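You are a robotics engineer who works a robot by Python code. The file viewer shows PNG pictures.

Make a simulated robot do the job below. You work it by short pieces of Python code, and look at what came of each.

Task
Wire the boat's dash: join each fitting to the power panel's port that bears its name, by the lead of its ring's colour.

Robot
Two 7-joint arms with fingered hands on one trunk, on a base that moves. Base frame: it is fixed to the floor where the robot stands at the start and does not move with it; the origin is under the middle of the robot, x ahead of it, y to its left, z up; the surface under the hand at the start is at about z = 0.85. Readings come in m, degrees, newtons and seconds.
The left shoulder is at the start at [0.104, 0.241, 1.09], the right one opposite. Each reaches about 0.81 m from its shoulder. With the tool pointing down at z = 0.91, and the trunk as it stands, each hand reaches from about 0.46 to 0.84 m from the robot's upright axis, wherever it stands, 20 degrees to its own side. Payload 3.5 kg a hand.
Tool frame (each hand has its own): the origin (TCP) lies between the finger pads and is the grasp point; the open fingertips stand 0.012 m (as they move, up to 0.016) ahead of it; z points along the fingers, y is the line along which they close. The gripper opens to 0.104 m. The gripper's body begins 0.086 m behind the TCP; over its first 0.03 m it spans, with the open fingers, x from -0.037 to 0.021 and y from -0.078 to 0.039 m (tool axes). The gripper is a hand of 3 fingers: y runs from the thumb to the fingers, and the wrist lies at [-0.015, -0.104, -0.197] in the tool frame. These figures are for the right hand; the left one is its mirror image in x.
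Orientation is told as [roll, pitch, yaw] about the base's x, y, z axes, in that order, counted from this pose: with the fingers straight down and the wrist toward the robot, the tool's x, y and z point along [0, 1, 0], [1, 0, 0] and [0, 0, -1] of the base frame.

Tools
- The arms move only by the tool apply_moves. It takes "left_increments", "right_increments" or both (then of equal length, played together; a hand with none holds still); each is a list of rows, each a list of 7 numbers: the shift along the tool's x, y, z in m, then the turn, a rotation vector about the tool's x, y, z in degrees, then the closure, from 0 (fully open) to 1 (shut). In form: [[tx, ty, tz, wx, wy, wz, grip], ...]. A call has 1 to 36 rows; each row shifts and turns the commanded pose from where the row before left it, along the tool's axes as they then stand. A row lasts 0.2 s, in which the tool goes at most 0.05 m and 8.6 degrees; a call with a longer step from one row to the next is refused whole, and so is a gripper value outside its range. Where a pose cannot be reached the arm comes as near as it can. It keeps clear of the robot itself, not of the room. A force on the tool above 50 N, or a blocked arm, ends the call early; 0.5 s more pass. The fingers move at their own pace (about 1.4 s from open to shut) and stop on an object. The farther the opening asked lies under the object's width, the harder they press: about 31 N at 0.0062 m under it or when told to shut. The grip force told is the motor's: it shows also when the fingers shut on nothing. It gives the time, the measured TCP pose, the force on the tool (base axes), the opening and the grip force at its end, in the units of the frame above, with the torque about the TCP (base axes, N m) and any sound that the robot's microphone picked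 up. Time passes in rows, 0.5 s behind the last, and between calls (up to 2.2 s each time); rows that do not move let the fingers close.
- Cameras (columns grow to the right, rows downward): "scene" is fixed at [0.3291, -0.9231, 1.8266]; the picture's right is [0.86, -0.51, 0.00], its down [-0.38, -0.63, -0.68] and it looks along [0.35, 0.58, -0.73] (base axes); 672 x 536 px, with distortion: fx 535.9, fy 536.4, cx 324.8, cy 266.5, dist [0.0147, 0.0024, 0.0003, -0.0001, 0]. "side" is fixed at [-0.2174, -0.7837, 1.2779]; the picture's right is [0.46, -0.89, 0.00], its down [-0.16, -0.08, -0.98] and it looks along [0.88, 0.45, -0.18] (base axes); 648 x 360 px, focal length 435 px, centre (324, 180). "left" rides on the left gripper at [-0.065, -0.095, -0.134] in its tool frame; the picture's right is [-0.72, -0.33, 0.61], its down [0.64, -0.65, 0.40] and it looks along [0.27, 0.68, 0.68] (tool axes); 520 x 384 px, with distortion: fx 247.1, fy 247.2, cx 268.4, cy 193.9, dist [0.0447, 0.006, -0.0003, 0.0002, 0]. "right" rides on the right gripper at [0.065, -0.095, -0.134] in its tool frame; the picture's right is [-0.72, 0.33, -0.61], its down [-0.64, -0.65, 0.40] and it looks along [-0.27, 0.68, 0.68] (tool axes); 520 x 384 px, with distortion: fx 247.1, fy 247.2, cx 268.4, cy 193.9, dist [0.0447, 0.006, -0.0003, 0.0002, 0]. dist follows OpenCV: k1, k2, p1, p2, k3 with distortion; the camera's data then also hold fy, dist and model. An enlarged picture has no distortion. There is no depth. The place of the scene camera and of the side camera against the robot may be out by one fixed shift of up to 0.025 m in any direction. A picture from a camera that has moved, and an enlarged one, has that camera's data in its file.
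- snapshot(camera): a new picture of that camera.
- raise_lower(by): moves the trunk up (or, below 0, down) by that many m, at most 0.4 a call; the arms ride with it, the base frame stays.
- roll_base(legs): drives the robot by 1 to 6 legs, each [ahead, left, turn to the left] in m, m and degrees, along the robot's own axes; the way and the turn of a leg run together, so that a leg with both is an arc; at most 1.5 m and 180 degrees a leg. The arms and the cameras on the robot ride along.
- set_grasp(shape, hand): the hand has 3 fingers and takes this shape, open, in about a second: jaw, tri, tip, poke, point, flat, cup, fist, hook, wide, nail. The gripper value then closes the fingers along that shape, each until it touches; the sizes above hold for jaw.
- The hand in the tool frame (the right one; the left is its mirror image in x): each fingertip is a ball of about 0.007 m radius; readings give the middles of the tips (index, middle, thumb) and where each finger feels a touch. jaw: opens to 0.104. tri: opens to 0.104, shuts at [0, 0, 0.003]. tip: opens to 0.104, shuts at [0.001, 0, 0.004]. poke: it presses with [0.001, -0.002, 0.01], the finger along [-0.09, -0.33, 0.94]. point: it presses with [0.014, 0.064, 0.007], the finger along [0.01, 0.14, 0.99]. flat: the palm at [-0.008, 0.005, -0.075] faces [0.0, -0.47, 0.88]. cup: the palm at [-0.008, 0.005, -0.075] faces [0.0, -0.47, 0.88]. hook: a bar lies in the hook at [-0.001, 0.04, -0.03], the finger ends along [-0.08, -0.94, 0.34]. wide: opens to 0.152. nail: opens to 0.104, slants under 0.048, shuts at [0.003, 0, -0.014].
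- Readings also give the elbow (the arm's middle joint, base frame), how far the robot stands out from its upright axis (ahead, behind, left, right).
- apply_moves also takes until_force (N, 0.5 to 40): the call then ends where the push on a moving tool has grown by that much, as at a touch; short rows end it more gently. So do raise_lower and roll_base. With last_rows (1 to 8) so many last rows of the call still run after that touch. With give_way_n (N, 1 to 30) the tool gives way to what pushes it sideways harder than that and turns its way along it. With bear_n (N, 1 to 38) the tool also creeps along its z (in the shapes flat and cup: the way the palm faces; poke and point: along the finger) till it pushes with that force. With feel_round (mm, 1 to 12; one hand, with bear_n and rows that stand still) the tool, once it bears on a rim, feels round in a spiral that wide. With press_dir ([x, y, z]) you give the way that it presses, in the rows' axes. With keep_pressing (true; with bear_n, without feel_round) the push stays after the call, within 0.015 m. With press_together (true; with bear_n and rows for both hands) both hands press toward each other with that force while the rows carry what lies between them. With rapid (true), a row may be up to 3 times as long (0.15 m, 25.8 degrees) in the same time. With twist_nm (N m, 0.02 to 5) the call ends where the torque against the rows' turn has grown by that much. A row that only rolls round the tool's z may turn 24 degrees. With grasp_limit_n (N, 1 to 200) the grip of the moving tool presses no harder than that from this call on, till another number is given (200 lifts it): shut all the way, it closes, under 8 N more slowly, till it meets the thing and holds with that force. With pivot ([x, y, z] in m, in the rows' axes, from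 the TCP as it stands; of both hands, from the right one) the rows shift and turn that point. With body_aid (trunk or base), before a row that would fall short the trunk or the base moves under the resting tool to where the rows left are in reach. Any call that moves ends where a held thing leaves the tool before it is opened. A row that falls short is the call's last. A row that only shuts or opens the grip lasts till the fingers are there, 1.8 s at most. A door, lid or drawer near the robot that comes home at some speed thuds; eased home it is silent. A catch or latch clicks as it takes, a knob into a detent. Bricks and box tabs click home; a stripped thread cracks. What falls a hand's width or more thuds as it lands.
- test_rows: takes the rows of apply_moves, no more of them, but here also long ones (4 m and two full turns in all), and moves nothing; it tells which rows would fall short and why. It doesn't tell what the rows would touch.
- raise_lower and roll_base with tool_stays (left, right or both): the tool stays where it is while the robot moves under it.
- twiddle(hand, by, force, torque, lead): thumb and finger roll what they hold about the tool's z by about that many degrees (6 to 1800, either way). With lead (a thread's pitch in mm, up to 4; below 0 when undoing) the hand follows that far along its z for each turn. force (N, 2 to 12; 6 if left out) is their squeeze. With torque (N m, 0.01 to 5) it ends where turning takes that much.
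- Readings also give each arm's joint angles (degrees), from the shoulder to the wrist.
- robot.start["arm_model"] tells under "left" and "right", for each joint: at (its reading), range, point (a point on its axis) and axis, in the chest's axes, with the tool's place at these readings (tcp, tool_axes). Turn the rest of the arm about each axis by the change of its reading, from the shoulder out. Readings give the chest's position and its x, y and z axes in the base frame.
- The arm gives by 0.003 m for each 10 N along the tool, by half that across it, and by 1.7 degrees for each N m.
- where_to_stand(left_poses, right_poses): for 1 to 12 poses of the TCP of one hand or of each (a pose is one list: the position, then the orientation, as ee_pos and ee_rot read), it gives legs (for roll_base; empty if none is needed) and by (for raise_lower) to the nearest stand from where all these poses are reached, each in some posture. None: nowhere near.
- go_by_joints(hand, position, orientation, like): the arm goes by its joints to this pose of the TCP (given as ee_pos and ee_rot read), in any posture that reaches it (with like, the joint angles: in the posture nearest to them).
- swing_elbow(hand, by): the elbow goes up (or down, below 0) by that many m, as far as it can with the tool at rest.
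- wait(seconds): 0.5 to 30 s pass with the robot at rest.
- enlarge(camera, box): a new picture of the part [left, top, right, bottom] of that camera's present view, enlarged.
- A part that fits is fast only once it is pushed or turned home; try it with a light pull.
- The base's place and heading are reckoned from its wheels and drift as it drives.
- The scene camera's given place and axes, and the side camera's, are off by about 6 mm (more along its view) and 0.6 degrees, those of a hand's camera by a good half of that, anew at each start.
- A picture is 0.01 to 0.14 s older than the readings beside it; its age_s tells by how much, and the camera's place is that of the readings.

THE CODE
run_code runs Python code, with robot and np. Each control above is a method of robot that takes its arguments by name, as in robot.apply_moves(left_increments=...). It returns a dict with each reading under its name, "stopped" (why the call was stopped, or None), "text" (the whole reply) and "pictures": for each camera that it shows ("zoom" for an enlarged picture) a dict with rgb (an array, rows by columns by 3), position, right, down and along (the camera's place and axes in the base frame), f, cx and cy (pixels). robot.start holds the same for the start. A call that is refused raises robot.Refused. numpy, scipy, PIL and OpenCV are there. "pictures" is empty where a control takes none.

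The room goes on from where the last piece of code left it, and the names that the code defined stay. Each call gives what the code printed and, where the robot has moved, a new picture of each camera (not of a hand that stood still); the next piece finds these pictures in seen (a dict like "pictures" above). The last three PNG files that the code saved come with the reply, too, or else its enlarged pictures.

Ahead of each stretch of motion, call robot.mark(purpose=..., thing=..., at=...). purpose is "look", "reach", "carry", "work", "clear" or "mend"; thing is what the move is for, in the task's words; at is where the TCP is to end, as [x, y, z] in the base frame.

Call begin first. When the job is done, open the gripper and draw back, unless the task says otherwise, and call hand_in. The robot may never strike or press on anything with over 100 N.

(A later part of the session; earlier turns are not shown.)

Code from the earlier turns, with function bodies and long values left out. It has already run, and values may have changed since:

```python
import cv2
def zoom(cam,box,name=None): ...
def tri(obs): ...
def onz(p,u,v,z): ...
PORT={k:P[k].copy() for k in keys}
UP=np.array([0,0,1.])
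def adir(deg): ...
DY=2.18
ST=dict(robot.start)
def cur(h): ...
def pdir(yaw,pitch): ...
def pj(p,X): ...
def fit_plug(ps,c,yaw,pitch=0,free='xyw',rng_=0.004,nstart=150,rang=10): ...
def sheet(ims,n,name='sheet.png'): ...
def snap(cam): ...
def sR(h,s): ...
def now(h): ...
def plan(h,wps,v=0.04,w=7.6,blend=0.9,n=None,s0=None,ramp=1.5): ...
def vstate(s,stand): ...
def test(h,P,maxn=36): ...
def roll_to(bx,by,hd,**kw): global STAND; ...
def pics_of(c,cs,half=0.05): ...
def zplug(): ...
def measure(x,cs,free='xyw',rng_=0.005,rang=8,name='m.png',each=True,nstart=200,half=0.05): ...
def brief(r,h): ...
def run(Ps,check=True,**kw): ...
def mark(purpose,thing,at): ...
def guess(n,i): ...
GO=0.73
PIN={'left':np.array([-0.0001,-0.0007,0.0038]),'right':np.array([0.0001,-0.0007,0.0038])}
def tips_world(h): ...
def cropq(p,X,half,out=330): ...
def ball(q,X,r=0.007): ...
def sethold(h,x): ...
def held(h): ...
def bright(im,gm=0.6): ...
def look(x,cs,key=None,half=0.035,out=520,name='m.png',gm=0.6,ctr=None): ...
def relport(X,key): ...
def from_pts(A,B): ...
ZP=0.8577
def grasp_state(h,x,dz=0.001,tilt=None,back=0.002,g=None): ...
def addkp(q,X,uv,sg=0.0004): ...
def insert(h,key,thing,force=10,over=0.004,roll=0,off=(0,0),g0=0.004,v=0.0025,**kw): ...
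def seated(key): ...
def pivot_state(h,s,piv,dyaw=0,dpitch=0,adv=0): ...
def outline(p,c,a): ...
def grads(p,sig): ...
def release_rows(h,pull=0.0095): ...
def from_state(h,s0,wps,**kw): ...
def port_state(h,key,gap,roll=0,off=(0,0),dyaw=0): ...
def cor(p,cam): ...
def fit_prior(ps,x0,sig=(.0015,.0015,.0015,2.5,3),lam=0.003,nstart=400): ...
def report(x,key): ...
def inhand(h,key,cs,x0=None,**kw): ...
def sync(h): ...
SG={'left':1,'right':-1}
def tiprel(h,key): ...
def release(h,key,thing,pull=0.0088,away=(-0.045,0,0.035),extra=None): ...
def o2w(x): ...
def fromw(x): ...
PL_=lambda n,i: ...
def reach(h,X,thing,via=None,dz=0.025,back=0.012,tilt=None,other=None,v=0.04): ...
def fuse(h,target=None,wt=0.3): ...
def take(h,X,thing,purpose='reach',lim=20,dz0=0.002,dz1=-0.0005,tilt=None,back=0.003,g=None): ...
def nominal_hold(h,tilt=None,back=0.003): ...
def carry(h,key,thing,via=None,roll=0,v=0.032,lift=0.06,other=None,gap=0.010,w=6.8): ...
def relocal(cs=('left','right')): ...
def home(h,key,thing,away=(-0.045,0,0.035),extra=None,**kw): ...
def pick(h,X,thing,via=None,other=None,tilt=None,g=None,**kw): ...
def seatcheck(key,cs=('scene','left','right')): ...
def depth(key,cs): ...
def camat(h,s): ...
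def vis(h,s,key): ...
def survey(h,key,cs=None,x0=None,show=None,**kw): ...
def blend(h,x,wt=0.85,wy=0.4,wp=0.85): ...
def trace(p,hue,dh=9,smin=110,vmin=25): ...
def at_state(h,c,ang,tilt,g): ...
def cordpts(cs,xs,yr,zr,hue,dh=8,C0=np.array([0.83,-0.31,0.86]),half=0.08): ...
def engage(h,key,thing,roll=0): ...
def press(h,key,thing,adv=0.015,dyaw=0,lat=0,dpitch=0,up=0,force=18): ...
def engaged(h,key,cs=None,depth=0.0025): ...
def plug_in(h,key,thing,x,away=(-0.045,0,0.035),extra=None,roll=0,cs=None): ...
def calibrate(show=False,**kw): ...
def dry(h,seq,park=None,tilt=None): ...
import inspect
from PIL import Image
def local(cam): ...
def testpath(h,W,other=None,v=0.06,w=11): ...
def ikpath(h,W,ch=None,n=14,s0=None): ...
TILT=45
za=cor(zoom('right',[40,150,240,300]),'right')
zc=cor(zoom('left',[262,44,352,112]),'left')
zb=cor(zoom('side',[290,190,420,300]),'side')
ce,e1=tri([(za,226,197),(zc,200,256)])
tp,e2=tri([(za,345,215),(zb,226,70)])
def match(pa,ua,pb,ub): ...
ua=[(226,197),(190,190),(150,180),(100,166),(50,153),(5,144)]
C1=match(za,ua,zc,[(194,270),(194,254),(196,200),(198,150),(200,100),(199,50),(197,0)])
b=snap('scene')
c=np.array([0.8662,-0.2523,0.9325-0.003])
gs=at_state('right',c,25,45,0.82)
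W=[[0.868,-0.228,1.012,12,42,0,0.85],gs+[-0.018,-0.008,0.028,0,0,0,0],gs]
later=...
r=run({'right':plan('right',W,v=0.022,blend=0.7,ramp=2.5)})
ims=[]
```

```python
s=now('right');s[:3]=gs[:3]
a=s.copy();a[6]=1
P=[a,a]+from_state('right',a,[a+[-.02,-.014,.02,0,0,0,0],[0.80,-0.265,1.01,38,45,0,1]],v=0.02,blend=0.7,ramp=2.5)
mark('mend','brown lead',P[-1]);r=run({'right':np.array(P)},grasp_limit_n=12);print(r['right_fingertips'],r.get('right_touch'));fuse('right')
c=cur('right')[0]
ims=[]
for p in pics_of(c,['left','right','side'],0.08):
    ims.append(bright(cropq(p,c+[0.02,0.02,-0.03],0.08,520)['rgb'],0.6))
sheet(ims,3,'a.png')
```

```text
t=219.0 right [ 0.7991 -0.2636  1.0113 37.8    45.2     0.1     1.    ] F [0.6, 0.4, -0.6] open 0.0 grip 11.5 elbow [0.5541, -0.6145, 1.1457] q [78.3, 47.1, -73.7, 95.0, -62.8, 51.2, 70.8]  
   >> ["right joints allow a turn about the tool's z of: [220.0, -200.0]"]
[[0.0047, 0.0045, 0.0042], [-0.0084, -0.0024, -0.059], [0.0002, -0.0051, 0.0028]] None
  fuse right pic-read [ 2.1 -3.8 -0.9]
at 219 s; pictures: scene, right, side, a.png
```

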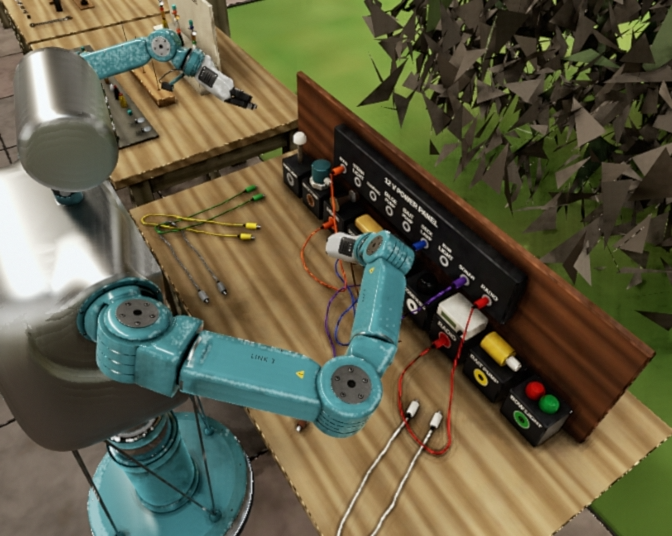

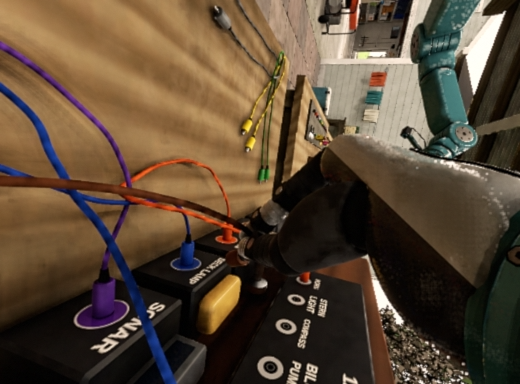

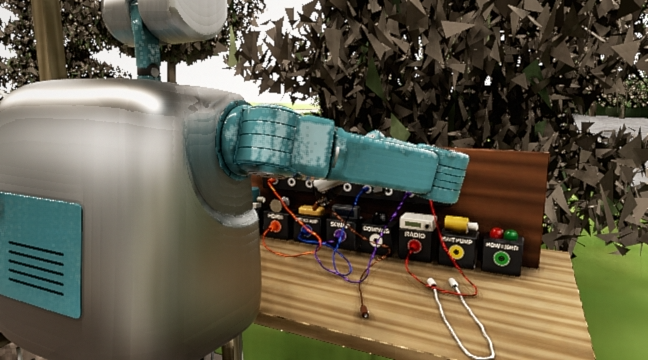

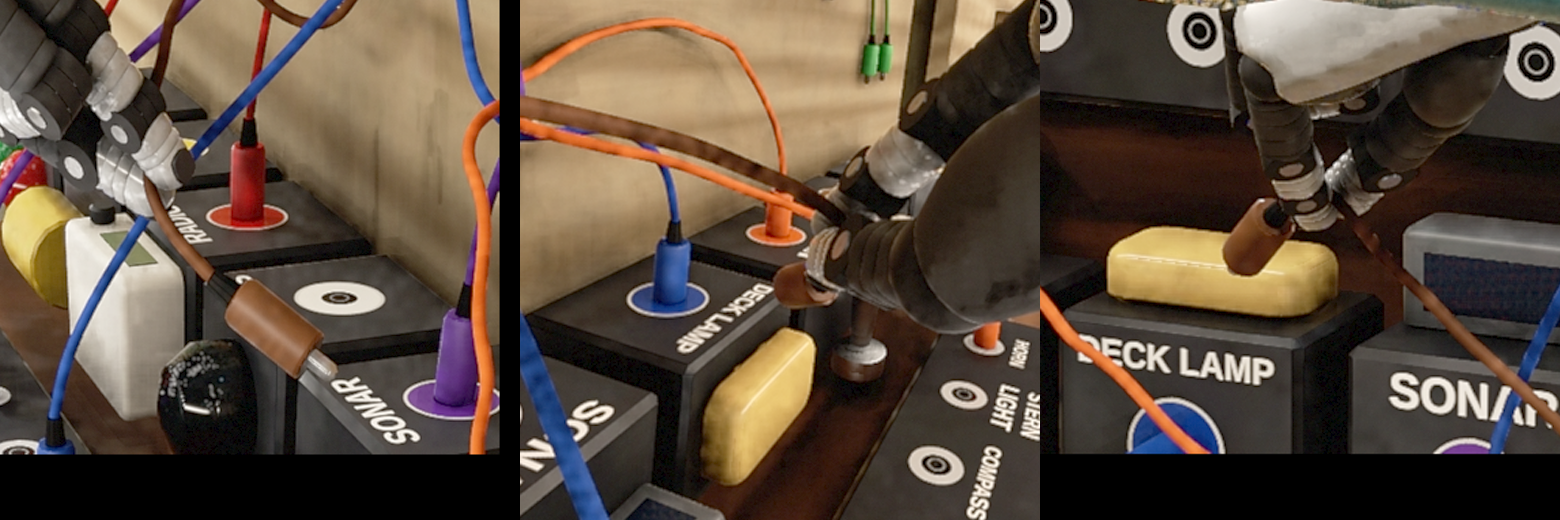

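```python
e=np.array([0.652,-0.245,0.867,65,45,0,1])
P=list(plan('right',[[0.70,-0.225,0.985,58,45,0,1],[0.662,-0.224,0.915,65,45,0,1],e],v=0.028,blend=0.7,ramp=2.5))
o=e.copy();o[6]=GO
P+=[o]+from_state('right',o,[o+[0.004,0.010,0.028,0,0,0,0],o+[0.011,0.028,0.05,2,0,0,0]],v=0.02,blend=0.5,ramp=2)
mark('mend','brown lead',e);r=run({'right':np.array(P)});fuse('right')
c=np.array([0.67,-0.19,ZP]);relocal()
ims=[]
for p in pics_of(c,['scene','left','right','side'],0.08):
    ims.append(bright(cropq(p,c,0.08,400)['rgb'],0.6))
sheet(ims,4,'a.png')
```

```text
t=223.4 right [ 0.6624 -0.2169  0.9168 67.2    44.7     0.      0.73  ] F [-1.0, 0.1, 0.8] open 0.03 grip 0.0 elbow [0.547, -0.6001, 1.1028] q [67.2, 43.6, -78.4, 102.5, -61.1, 58.6, 49.4]  
   >> ["right joints allow a turn about the tool's z of: [230.0, -160.0]"]
  fuse right pic-read [0.2 0.6 0.5] 
  local left 6 [ 0.1  0.2 -0.2] [-0.02  0.03  0.01]
  no local rings right
at 223 s; pictures: scene, right, side, a.png
```

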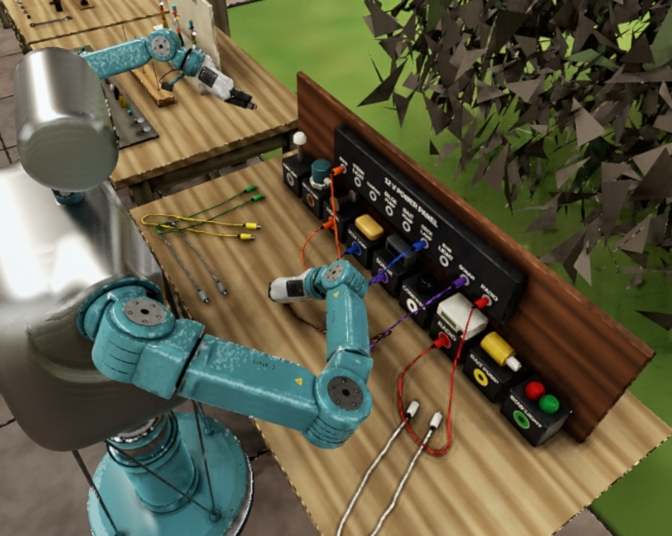

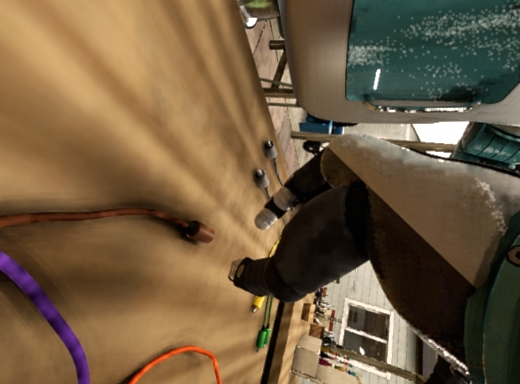

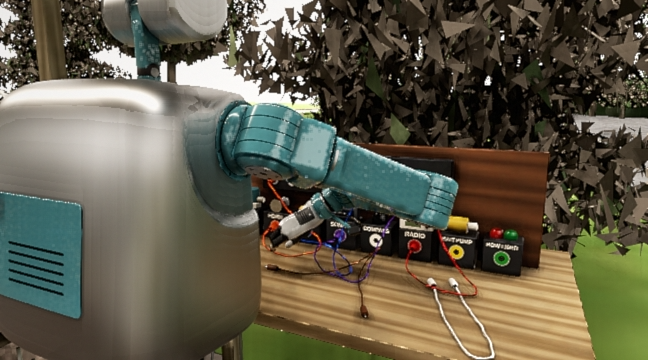

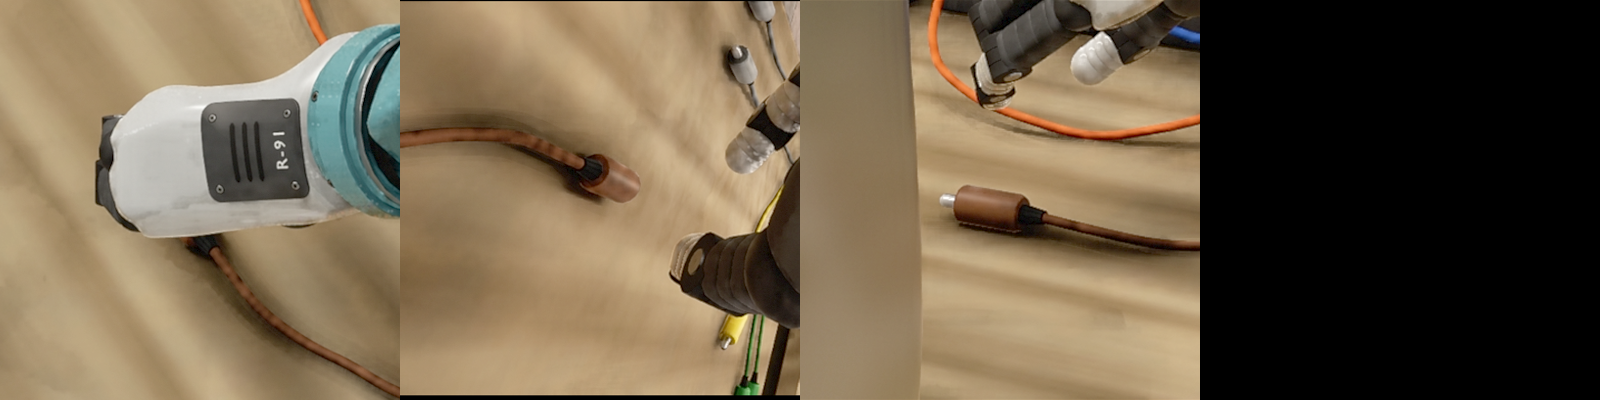

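```python
ps=pics_of(c,['right','side'],0.08);qs=[cropq(p,c,0.08,400) for p in ps]
cc,e_=tri([(qs[0],610-400,178),(qs[1],990-800,208)]);print(cc,e_)
ce,e_=tri([(qs[0],583-400,165),(qs[1],1046-800,217)]);print(ce,e_,np.degrees(np.arctan2(*(cc-ce)[1::-1])))
X=measure(np.r_[cc[:2],ZP,np.degrees(np.arctan2(*(cc-ce)[1::-1])),0],['right','side'],half=.035,rng_=.005,rang=15,nstart=300,name='b.png')
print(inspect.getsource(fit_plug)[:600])
```

```text
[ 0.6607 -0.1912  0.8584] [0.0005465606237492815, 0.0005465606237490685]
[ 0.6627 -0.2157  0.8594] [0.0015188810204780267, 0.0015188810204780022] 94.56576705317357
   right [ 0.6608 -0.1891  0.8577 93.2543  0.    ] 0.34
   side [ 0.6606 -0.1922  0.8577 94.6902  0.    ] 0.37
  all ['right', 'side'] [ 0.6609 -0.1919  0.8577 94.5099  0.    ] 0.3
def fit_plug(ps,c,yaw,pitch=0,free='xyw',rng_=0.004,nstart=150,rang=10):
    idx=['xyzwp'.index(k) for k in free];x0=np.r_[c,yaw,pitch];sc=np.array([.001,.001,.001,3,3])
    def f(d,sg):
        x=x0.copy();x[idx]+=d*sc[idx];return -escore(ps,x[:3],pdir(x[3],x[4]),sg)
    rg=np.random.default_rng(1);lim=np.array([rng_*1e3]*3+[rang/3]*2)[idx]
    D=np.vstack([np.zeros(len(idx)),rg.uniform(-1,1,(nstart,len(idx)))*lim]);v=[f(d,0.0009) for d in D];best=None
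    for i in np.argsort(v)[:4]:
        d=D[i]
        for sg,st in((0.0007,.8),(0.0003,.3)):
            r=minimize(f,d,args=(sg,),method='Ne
at 223 s; pictures: b.png
```

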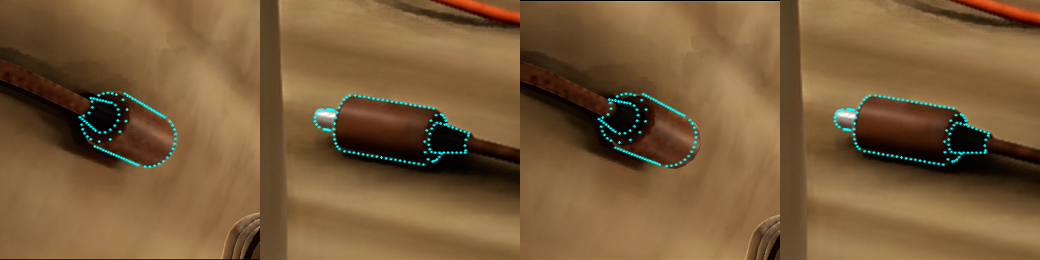

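```python
ROLLP=3.0
def grasp_state(h,x,dz=0.001,tilt=None,back=0.002,g=None):
    s=np.r_[0,0,0,x[3],TILT if tilt is None else tilt,-ROLLP*SG[h],GO if g is None else g];s[:3]=np.r_[x[:2],ZP]-adir(x[3])*back+UP*dz-sR(h,s)@PIN[h];return s
PLIM=14
def press(h,key,thing,adv=0.015,dyaw=0,lat=0,dpitch=0,up=0,force=18,lim=None):
    s=now(h);m=pivot_state(h,s,PORT[key],dyaw=dyaw*.8,dpitch=dpitch*.9,adv=adv*.4);e=pivot_state(h,s,PORT[key],dyaw=dyaw,dpitch=dpitch,adv=adv)
    L=np.cross(UP,adir(DY))*lat+UP*up;m[:3]+=L*.7;e[:3]+=L
    P=plan(h,[m,e],v=0.0025,w=1.5,blend=0.3,ramp=1)
    mark('work',thing,s+np.r_[adir(DY)*.006,0,0,0,0]);r=run({h:P},until_force=force,grasp_limit_n=PLIM if lim is None else lim);print(r[h+'_torque'],r[h+'_fingertips'],r.get(h+'_touch'));return r
def grip_ok(h,r):
    ft=np.array(r[h+'_fingertips']);gap=ft[0,1]-ft[2,1];t=r.get(h+'_touch')
    return 0.021<gap<0.029 and t is not None and t[0] is not None and t[2] is not None
X[1]=-0.1912
g=grasp_state('right',X,tilt=45);print(g, sR('right',g)@np.array([0,-.012,0]))
print(testpath('right',[g+[0,0,.03,-8,0,0,0],g,g+[0,0,.05,0,0,0,0],[0.74,-0.21,1.02,50,45,0,1],[0.89,-0.21,1.028,2,45,0,1]]))
G=lambda dz,g_,b=0.003:grasp_state('right',X,dz=dz,tilt=45,back=b,g=g_)
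P=list(plan('right',[G(0.035,GO,0.012)+[0,0,0,-6,0,0,0],G(0.012,GO,0.005),G(0.002,GO)],v=0.014,blend=0.5,ramp=2))+[G(0,0.81),G(-0.002,0.9),G(-0.002,1)]
mark('mend','brown lead',P[-1]);r=run({'right':np.array(P)},grasp_limit_n=13);print(P[-1],r['right_fingertips'],r.get('right_touch'),r['right_torque']);fuse('right');nominal_hold('right',45)
qs=look(held('right'),['right','side'],half=0.03)
```

```text
[ 0.6607 -0.1958  0.8615 94.5099 45.      3.      0.73  ] [ 0.0119  0.0009 -0.0006]
every row is in reach
right 
t=226.6 right [ 0.6611 -0.1959  0.8607 94.6    45.5     3.      1.    ] F [0.1, 1.0, 5.8] open 0.0098 grip 13.1 elbow [0.5828, -0.5023, 1.0735] q [67.3, 23.0, -81.1, 69.4, -56.3, 86.7, 20.7]  
   >> ["right joints allow a turn about the tool's z of: [300.0, -160.0]"]
[ 0.6608 -0.1968  0.8585 94.5099 45.      3.      1.    ] [[0.0013, 0.0104, 0.0042], [-0.0084, -0.0037, -0.0526], [-0.0015, -0.0137, 0.0017]] [[0.0033, 0.0091, 0.0075], None, [-0.0017, -0.0077, 0.0029]] [0.02, 0.1, -0.05]
  fuse right pic-read [-0.2  0.1  1.3]
at 227 s; pictures: scene, right, side, m.png
```

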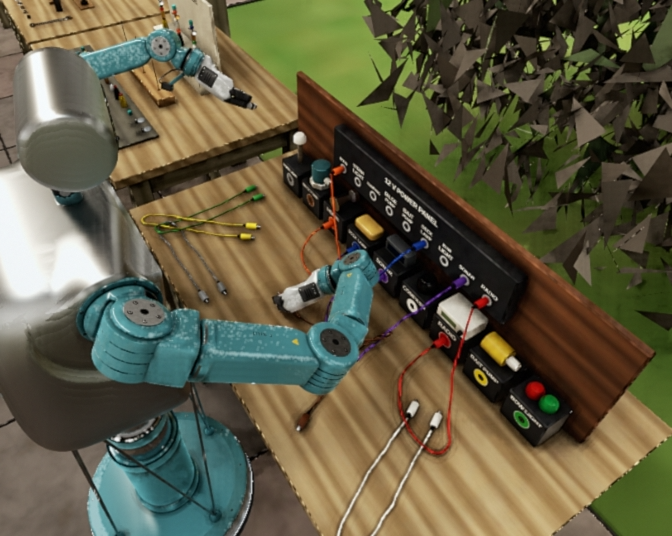

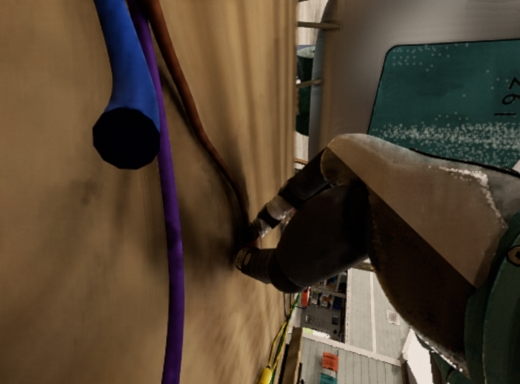

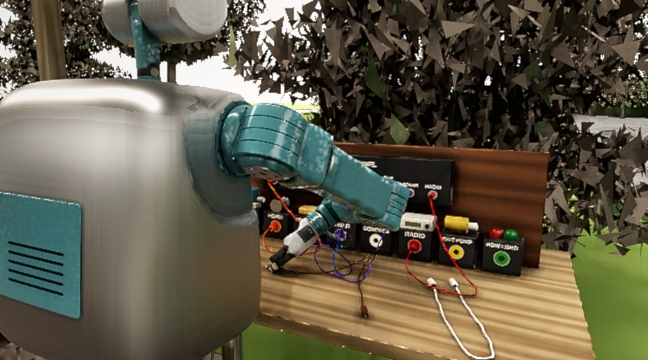

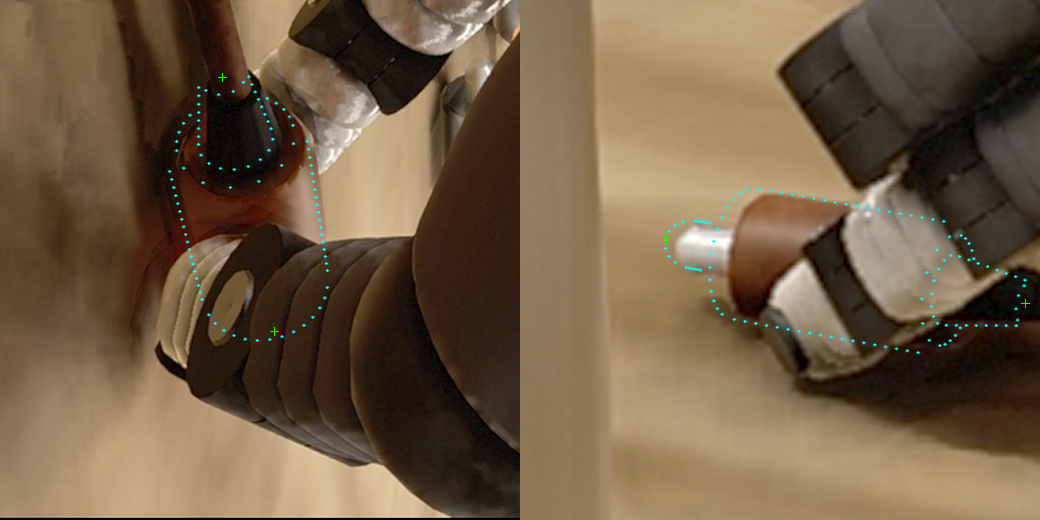

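```python
key=('P','brown')
carry('right',key,'brown lead',lift=.05,gap=.008,roll=0,via=[[0.70,-0.195,0.99,65,45,2,1]],v=0.03)
x,qs=survey('right',key,cs=['scene','left','right'])
def sag(h,x):
    p,R=cur(h);ft=np.array(ST[h+'_fingertips']);I,T=p+R@ft[0],p+R@ft[2];m=(I+T)/2;a=pdir(x[3],x[4]);t=(m-x[:3])@a;c=x[:3]+a*t
    print('  pinch %.1f mm from centre; axis above index %.1f, above thumb %.1f'%(t*1e3,(c[2]-I[2])*1e3,(c[2]-T[2])*1e3))
sag('right',x)
```

```text
t=230.9 right [ 0.8958 -0.2144  1.0254  3.4    45.2    -0.2     1.    ] F [0.6, -0.4, 0.3] open 0.0104 grip 5.7 elbow [0.6031, -0.5477, 1.184] q [90.2, 32.3, -87.8, 88.9, -108.3, 34.0, 136.3]  
   >> ["right joints allow a turn about the tool's z of: [40.0, -270.0]"]
   target [ 0.896  -0.2129  1.0284  3.1503 45.      0.      1.    ] [[0.0016, 0.0104, 0.0044], [-0.0087, -0.0031, -0.0581], [-0.0016, -0.0138, 0.0026]] [[-0.0006, 0.0064, 0.0047], None, [-0.0008, -0.0087, 0.0028]]
  fuse right pic-read [-0.8  0.5 -1.5] ('tgt-read', array([0.2, 1.5, 3. ]))
  local left 6 [ 0.1  0.1 -0.3] [-0.    0.03  0.01]
  local right 2 [ 0.2 -0.6  0.2] [-0.04 -0.02 -0.04]
  prior
  tip [-8.4 -0.8 -2.7] cone [-55.4  -1.8  -2.8] yaw 1.1 pitch 0.1
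  fit 0.17
  tip [-8.2 -1.8 -2.6] cone [-55.   -4.6  -4.6] yaw 3.5 pitch 2.5
  pinch -3.4 mm from centre; axis above index 0.1, above thumb -3.5
at 231 s; pictures: scene, right, side, m.png
```

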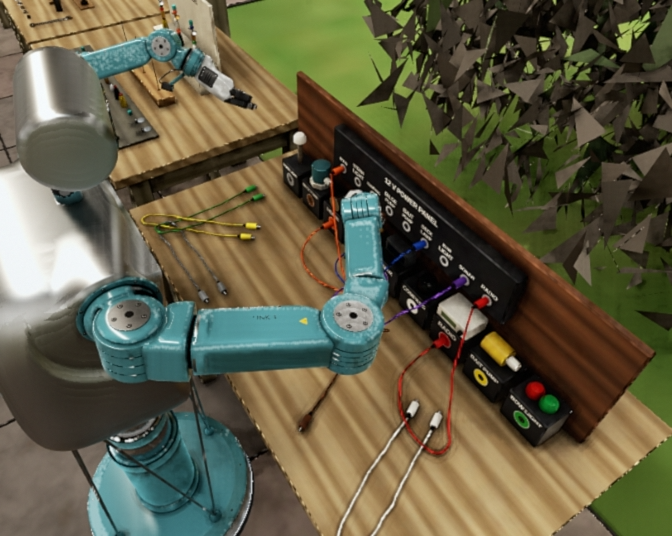

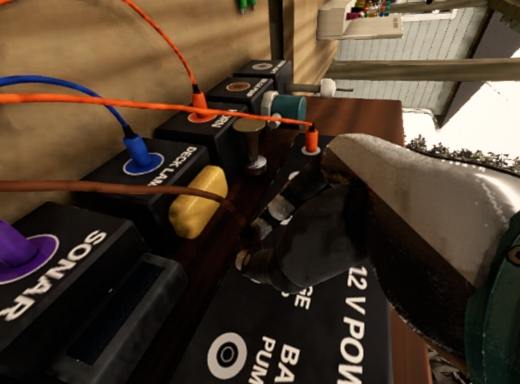

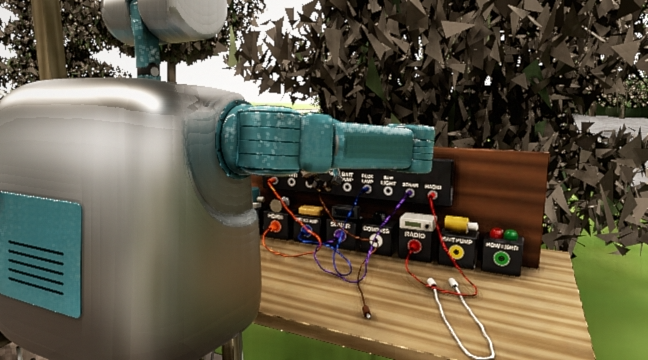

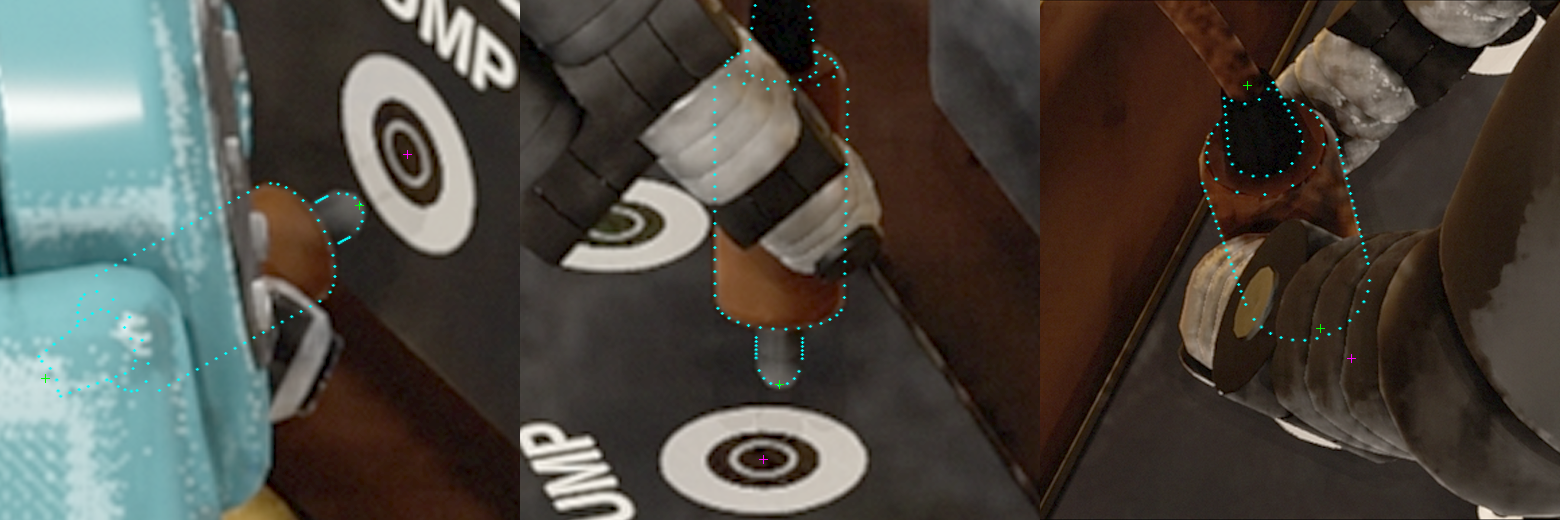

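```python
fuse('right');x,qs=survey('right',key,cs=['scene','left','right'],x0=x,sig=(.001,.001,.001,3,3))
ok=plug_in('right',key,'brown lead',x,away=(-0.06,-0.01,0.05),roll=0,cs=['scene','left','right']);print(ok)
if ok: relocal();depth(key,['scene','left','right']);seatcheck(key)
```

```text
fuse right pic-read [-0.5 -0.2 -1.8] 
  local left 6 [ 0.1  0.1 -0.3] [-0.    0.03  0.01]
  local right 2 [ 0.2 -0.6  0.2] [-0.04 -0.02 -0.04]
  prior
  tip [-8.2 -1.8 -2.6] cone [-55.   -4.6  -4.6] yaw 3.5 pitch 2.5
  fit 0.17
  tip [-8.1 -1.6 -2.5] cone [-55.   -4.8  -4.7] yaw 4.0 pitch 2.7
  tip [-8.2 -1.5 -2.7] cone [-55.2  -3.4  -4.5] yaw 2.3 pitch 2.3
t=233.0 right [ 0.9057 -0.2104  1.0307  1.5    42.7    -0.2     1.    ] F [-3.4, -0.2, -0.4] open 0.0094 grip 11.2 elbow [0.6093, -0.5326, 1.1873] q [91.1, 29.3, -87.0, 84.1, -104.9, 36.5, 135.3]  
   >> ["right joints allow a turn about the tool's z of: [20.0, -270.0]"]
tip rel. port [2.2 0.7 2.1] [[0.0013, 0.0096, 0.004], [-0.0087, -0.0031, -0.0581], [-0.0008, -0.013, 0.0028]] [-0.01, 0.0, -0.03]
  local left 6 [-0.   0.1 -0.2] [-0.    0.03  0.01]
  local right 2 [ 0.2  0.6 -0.7] [-0.03  0.05 -0.01]
  prior
  tip [ 2.6 -0.  -0. ] cone [-44.4  -0.   -0. ] yaw -0.0 pitch 0.0
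  fit 0.16
  tip [ 1.5 -0.1  0.3] cone [-45.5   0.1   1. ] yaw -0.2 pitch -0.9
t=234.7 right [ 0.9155 -0.2108  1.0288  2.9    42.9     0.      1.    ] F [-13.3, -0.7, -0.1] open 0.0109 grip 13.6 elbow [0.6122, -0.5256, 1.1868] q [90.6, 28.2, -86.0, 79.9, -99.3, 36.1, 127.5]  
   >> ["right joints allow a turn about the tool's z of: [40.0, -270.0]", 'heard: snap']
[-0.01, 0.04, -0.01] [[0.0022, 0.0101, 0.0042], [-0.0087, -0.0031, -0.0581], [0.0017, -0.0131, 0.0018]] [[0.0028, 0.0066, 0.0046], None, [0.0016, -0.0081, 0.0027]]
t=237.2 right [ 0.8538 -0.2242  1.0788  2.7    43.2     0.      0.73  ] F [0.5, 0.1, 1.2] open 0.028 grip 0.1 elbow [0.5908, -0.5761, 1.2127] q [96.3, 37.8, -85.7, 100.9, -107.6, 41.9, 144.8]  
   >> ["right joints allow a turn about the tool's z of: [40.0, -280.0]"]
  fuse right pic-read [ 0.1 -1.  -0.7] 
True
  local left 6 [ 0.   0.1 -0.2] [-0.01  0.03  0.  ]
  local right 5 [-0.2  0.4  0. ] [-0.01  0.    0.03]
('P', 'brown') ['scene', 'left', 'right'] 0.39  tip [ 9.1  0.2 -0. ] cone [-37.8  -1.    0.3] yaw 1.5 pitch -0.4
at 237 s; pictures: scene, right, side, m.png, seat.png
```

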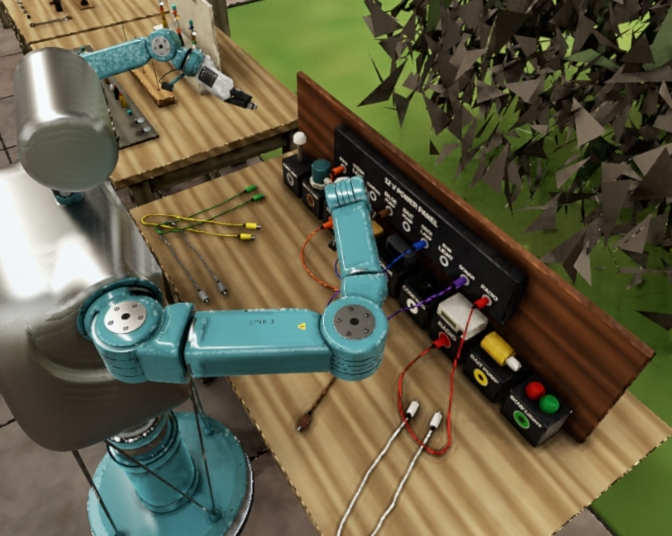

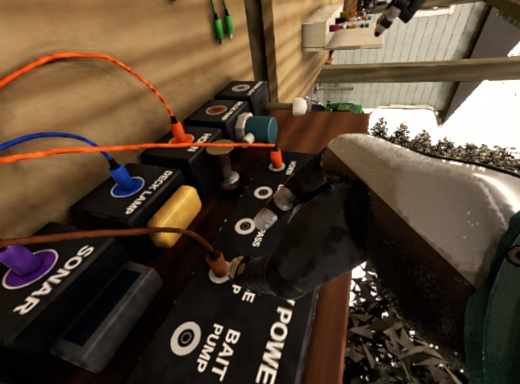

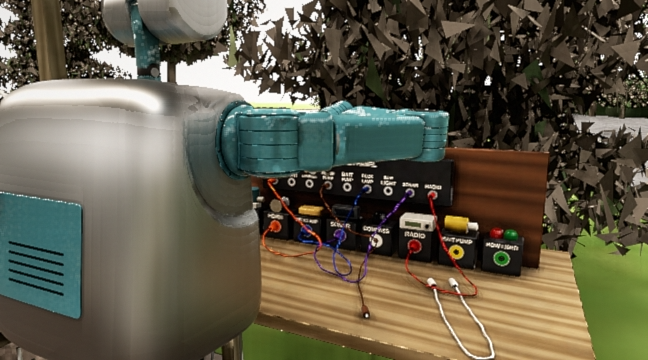

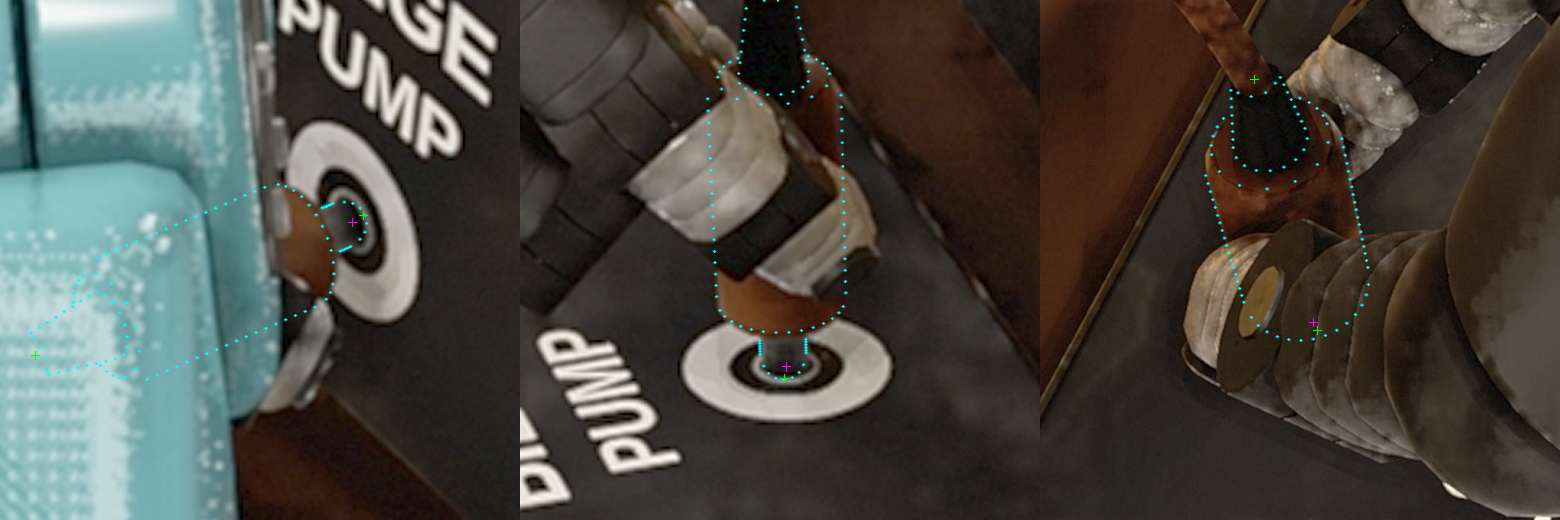

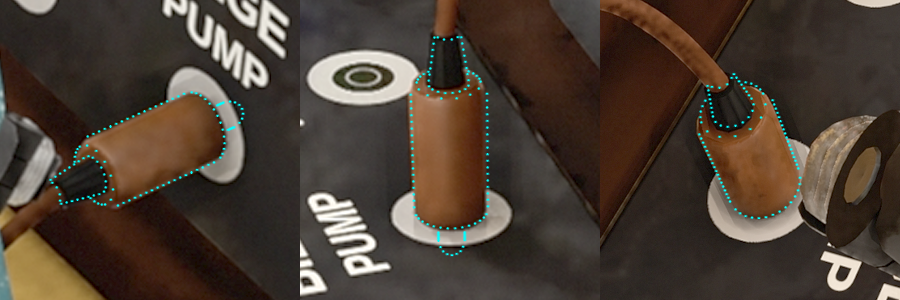

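```python
B0=measure(np.r_[0.555,-0.487,ZP,-147,0],['scene','side'],half=.035,rng_=.006,rang=12,nstart=300,name='b.png')
B0[3]+=360
z2=zoom('side',[280,190,440,330]);Image.fromarray(bright(z2['rgb'],0.7)).save('c.png')
nominal_hold('right',45);g=grasp_state('right',B0,tilt=45);kF=('F','brown');e=port_state('right',kF,0.008,20)
viaR=[[0.74,-0.36,1.06,45,45,0,GO],[0.62,-0.47,1.0,105,42,0,GO],[0.57,-0.50,0.95,165,42,0,GO]]
W=viaR+[g+[0.02,0.012,.05,-8,0,0,0],g]
print(testpath('right',W,w=8.5));ikpath('right',W,n=16)
viaC=[g+[0,0,.04,0,0,0,0],[0.575,-0.47,0.94,165,45,0,1],[0.61,-0.38,0.98,105,45,0,1],[0.69,-0.17,0.99,45,45,8,1],e+[-.055,0,0.012,0,0,0,0],e]
print(testpath('right',W+viaC));ikpath('right',viaC,n=16,s0=g)
```

```text
scene [   0.5543   -0.4867    0.8577 -149.0559    0.    ] 0.44
   side [   0.5531   -0.4872    0.8577 -149.4467    0.    ] 0.36
  all ['scene', 'side'] [   0.5541   -0.4867    0.8577 -149.1874    0.    ] 0.38
every row is in reach
right 
margin 6.830966863929413
[ 0.83 -0.26  1.07 12.2  43.64 -0.04] [103.  46. -95. 105. -87.  33. 123.]
[ 0.79 -0.3   1.07 25.88 44.21 -0.03] [ 109.   56. -105.  107.  -53.   35.   82.]
[ 0.75 -0.34  1.06 39.56 44.77 -0.01] [101.  64. -95. 105. -43.  52.  60.]
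[ 0.72 -0.38  1.05 53.24 44.59  0.  ] [ 91.  66. -84. 100. -40.  70.  47.]
[ 0.7  -0.4   1.04 66.91 43.9   0.  ] [ 101.   65. -100.   95.  -33.   81.   31.]
[ 0.67 -0.43  1.02 80.59 43.22  0.  ] [ 111.   62. -116.   91.  -30.   90.   16.]
[ 0.64 -0.45  1.01 94.26 42.54  0.  ] [ 108.   62. -115.   90.  -36.  100.    7.]
[  0.62  -0.47   1.   107.94  42.     0.  ] [ 119.   57. -133.   91.  -37.  101.   -9.]
[  0.61  -0.48   0.99 121.63  42.     0.  ] [ 118.   52. -135.   91.  -42.  104.  -18.]
[  0.59  -0.49   0.97 135.33  42.     0.  ] [ 118.   47. -138.   94.  -48.  104.  -27.]
[  0.58  -0.49   0.96 149.02  42.     0.  ] [ 113.   48. -131.   98.  -58.  108.  -30.]
[  0.57  -0.5    0.95 162.71  42.     0.  ] [ 116.   43. -138.  104.  -63.  104.  -37.]
[  0.57  -0.49   0.94 176.34  42.9    0.9 ] [ 110.   40. -131.  107.  -72.  108.  -39.]
[  0.58  -0.48   0.92 189.97  43.98   1.98] [ 110.   31. -136.  109.  -76.  104.  -43.]
[  0.58  -0.47   0.91 203.5   45.     3.  ] [ 104.   28. -132.  112.  -86.  108.  -44.]
[  0.56  -0.48   0.86 210.81  45.     3.  ] [ 100.   24. -140.  114.  -93.  101.  -41.]
every row is in reach
right 
margin 7.989783269084862
[  0.56  -0.48   0.9  207.84  45.     2.81] [ 107.   27. -137.  118.  -88.  104.  -42.]
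[  0.56  -0.48   0.92 192.81  45.     1.82] [ 110.   28. -139.  111.  -76.  101.  -42.]
[  0.57  -0.47   0.93 177.79  45.     0.84] [ 108.   36. -132.  105.  -70.  107.  -39.]
[  0.58  -0.47   0.94 162.76  45.     0.  ] [ 112.   37. -136.  100.  -59.  103.  -37.]
[  0.59  -0.44   0.95 147.7   45.     0.  ] [ 110.   40. -131.   95.  -51.  104.  -28.]
[  0.59  -0.42   0.96 132.64  45.     0.  ] [ 109.   43. -128.   93.  -43.  102.  -18.]
[  0.6   -0.4    0.97 117.59  45.     0.  ] [ 110.   47. -128.   94.  -36.   96.   -9.]
[  0.61  -0.37   0.98 102.55  45.     0.33] [ 113.   49. -130.   98.  -29.   86.    0.]
[ 0.63 -0.32  0.98 87.62 45.    2.32] [ 115.   46. -133.  100.  -19.   72.    8.]
[ 0.65 -0.27  0.99 72.7  45.    4.31] [ 110.   46. -125.  104.  -18.   57.   21.]
[ 0.67 -0.21  0.99 57.77 45.    6.3 ] [ 105.   45. -118.  108.  -20.   39.   35.]
[ 0.69 -0.16  0.99 43.01 45.    8.56] [ 100.   39. -113.  111.  -33.   19.   58.]
[ 0.72 -0.09  0.96 29.37 45.   12.38] [  98.   25. -117.  105.  -32.   -2.   67.]
[ 0.75 -0.02  0.93 15.73 45.   16.2 ] [  94.    9. -119.   94.  -22.  -20.   69.]
[ 0.78  0.05  0.91  2.2  45.   19.99] [  87.   -7. -119.   75.  -15.  -30.   71.]
[ 0.84  0.05  0.9   2.15 45.   20.  ] [  83.  -10. -118.   57.  -27.  -18.   82.]
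at 237 s; pictures: scene, side, b.png, c.png
```

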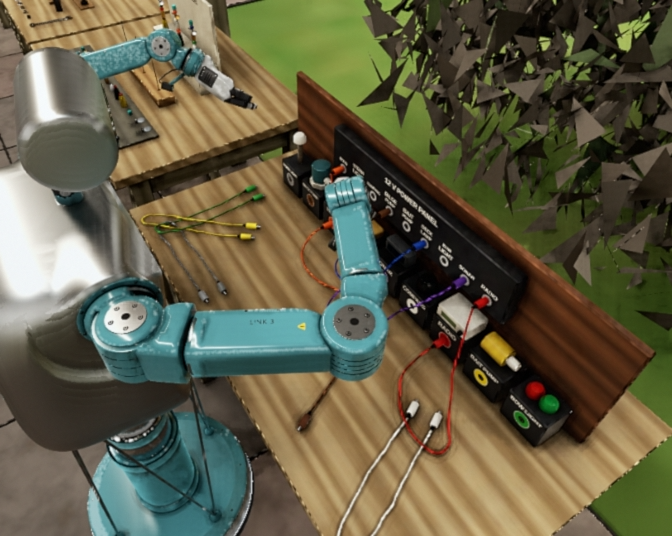

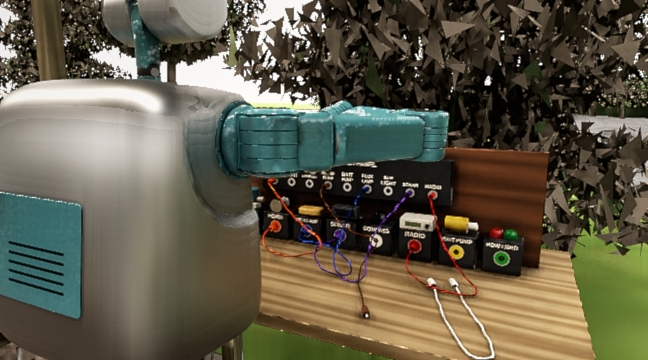

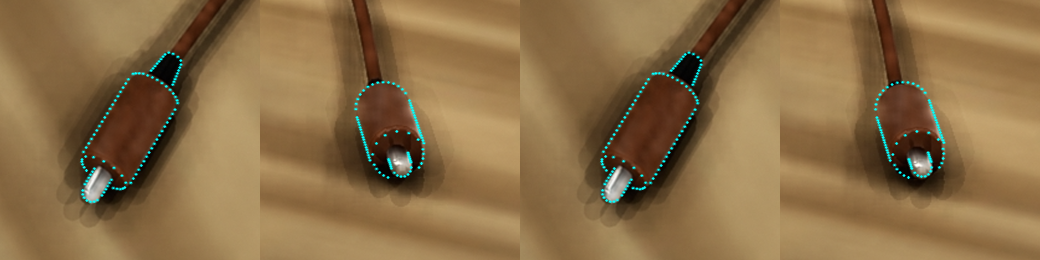

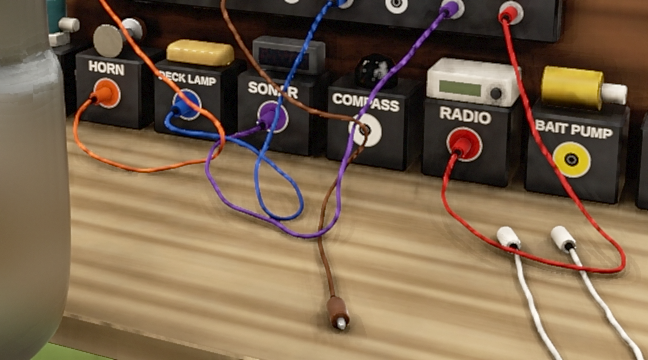

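```python
z2=zoom('side',[335,215,405,290]);Image.fromarray(bright(z2['rgb'],0.7)).save('c.png')
b=snap('left');uv=pj(b,np.array([0.75,-0.36,0.9]));print(uv)
z3=zoom('left',[uv[0]-60,0,uv[0]+60,90]);Image.fromarray(bright(z3['rgb'],0.7)).save('a.png')
z1=zoom('scene',[310,300,430,396]);Image.fromarray(bright(z1['rgb'],0.7)).save('b.png')
```

```text
[296.1286  -9.7246]
at 237 s; pictures: c.png, a.png, b.png
```

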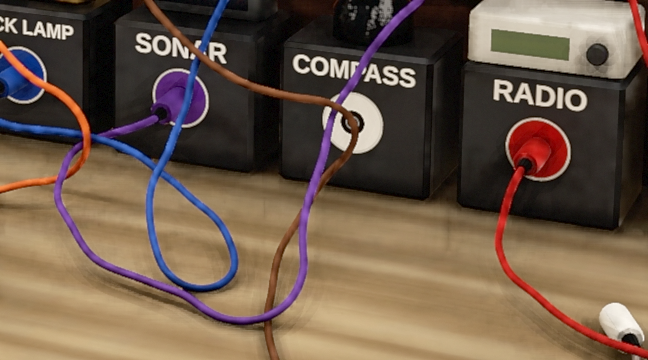

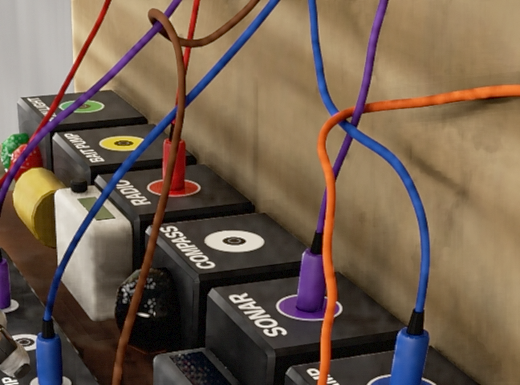

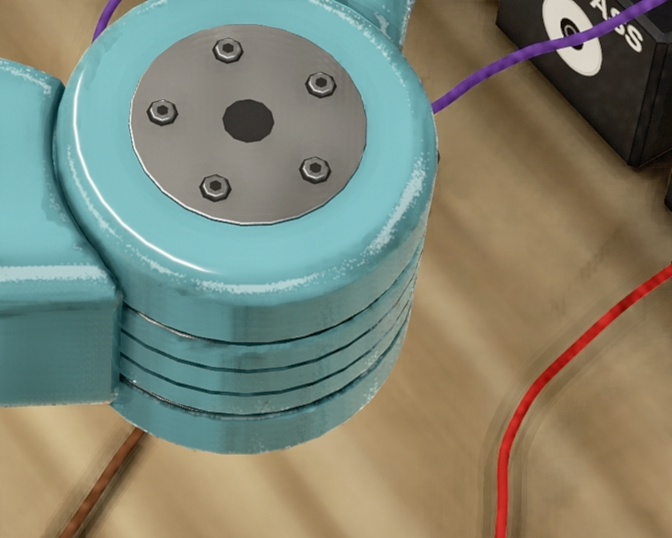

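```python
key=('F','brown');print(vis('left',now('left'),key))
okp=pick('right',B0,'brown lead',via=[[0.74,-0.36,1.06,45,45,0,GO],[0.62,-0.46,1.0,105,42,0,GO],[0.575,-0.485,0.955,165,42,0,GO]],tilt=45,lim=13,dz1=-0.002)
print(okp)
qs=look(held('right'),['scene','right','side'],half=0.03)
```

```text
126
t=243.6 right [  0.5679  -0.4791   0.8869 211.1     45.4      3.       0.73  ] F [0.5, 0.1, 0.7] open 0.028 grip 0.0 elbow [0.6106, -0.5339, 1.2073] q [99.1, 27.9, -132.1, 114.9, -94.4, 109.0, -44.1]  
   >> ["right joints allow a turn about the tool's z of: [240.0, -110.0]"]
   target [  0.5669  -0.4797   0.8855 210.8126  45.       3.       0.73  ]
  fuse right pic-read [ 0.2  1.1 -0.4] ('tgt-read', array([-1. , -0.6, -1.4]))
  own camera: along 1.9 across -1.1 yaw -0.4 score 0.39
t=245.9 right [  0.5605  -0.4866   0.8605 210.9     44.9      3.4      1.    ] F [-0.1, -0.8, 5.7] open 0.0137 grip 13.1 elbow [0.6118, -0.5311, 1.1874] q [95.4, 27.7, -133.8, 113.5, -97.4, 106.9, -42.2]  
   >> ["right joints allow a turn about the tool's z of: [240.0, -110.0]"]
   target [  0.5586  -0.4843   0.8585 210.8126  45.       3.       1.    ] [[0.0011, 0.0147, 0.0038], [-0.0084, -0.0038, -0.0534], [-0.0023, -0.0099, 0.0017]] [[0.0014, 0.0114, 0.0065], None, [-0.0005, -0.0059, 0.0045]] [-0.05, 0.0, 0.01]
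  fuse right pic-read [-2.5  2.1 -1.8] 
True
at 246 s; pictures: scene, right, side, pre.png, m.png
```

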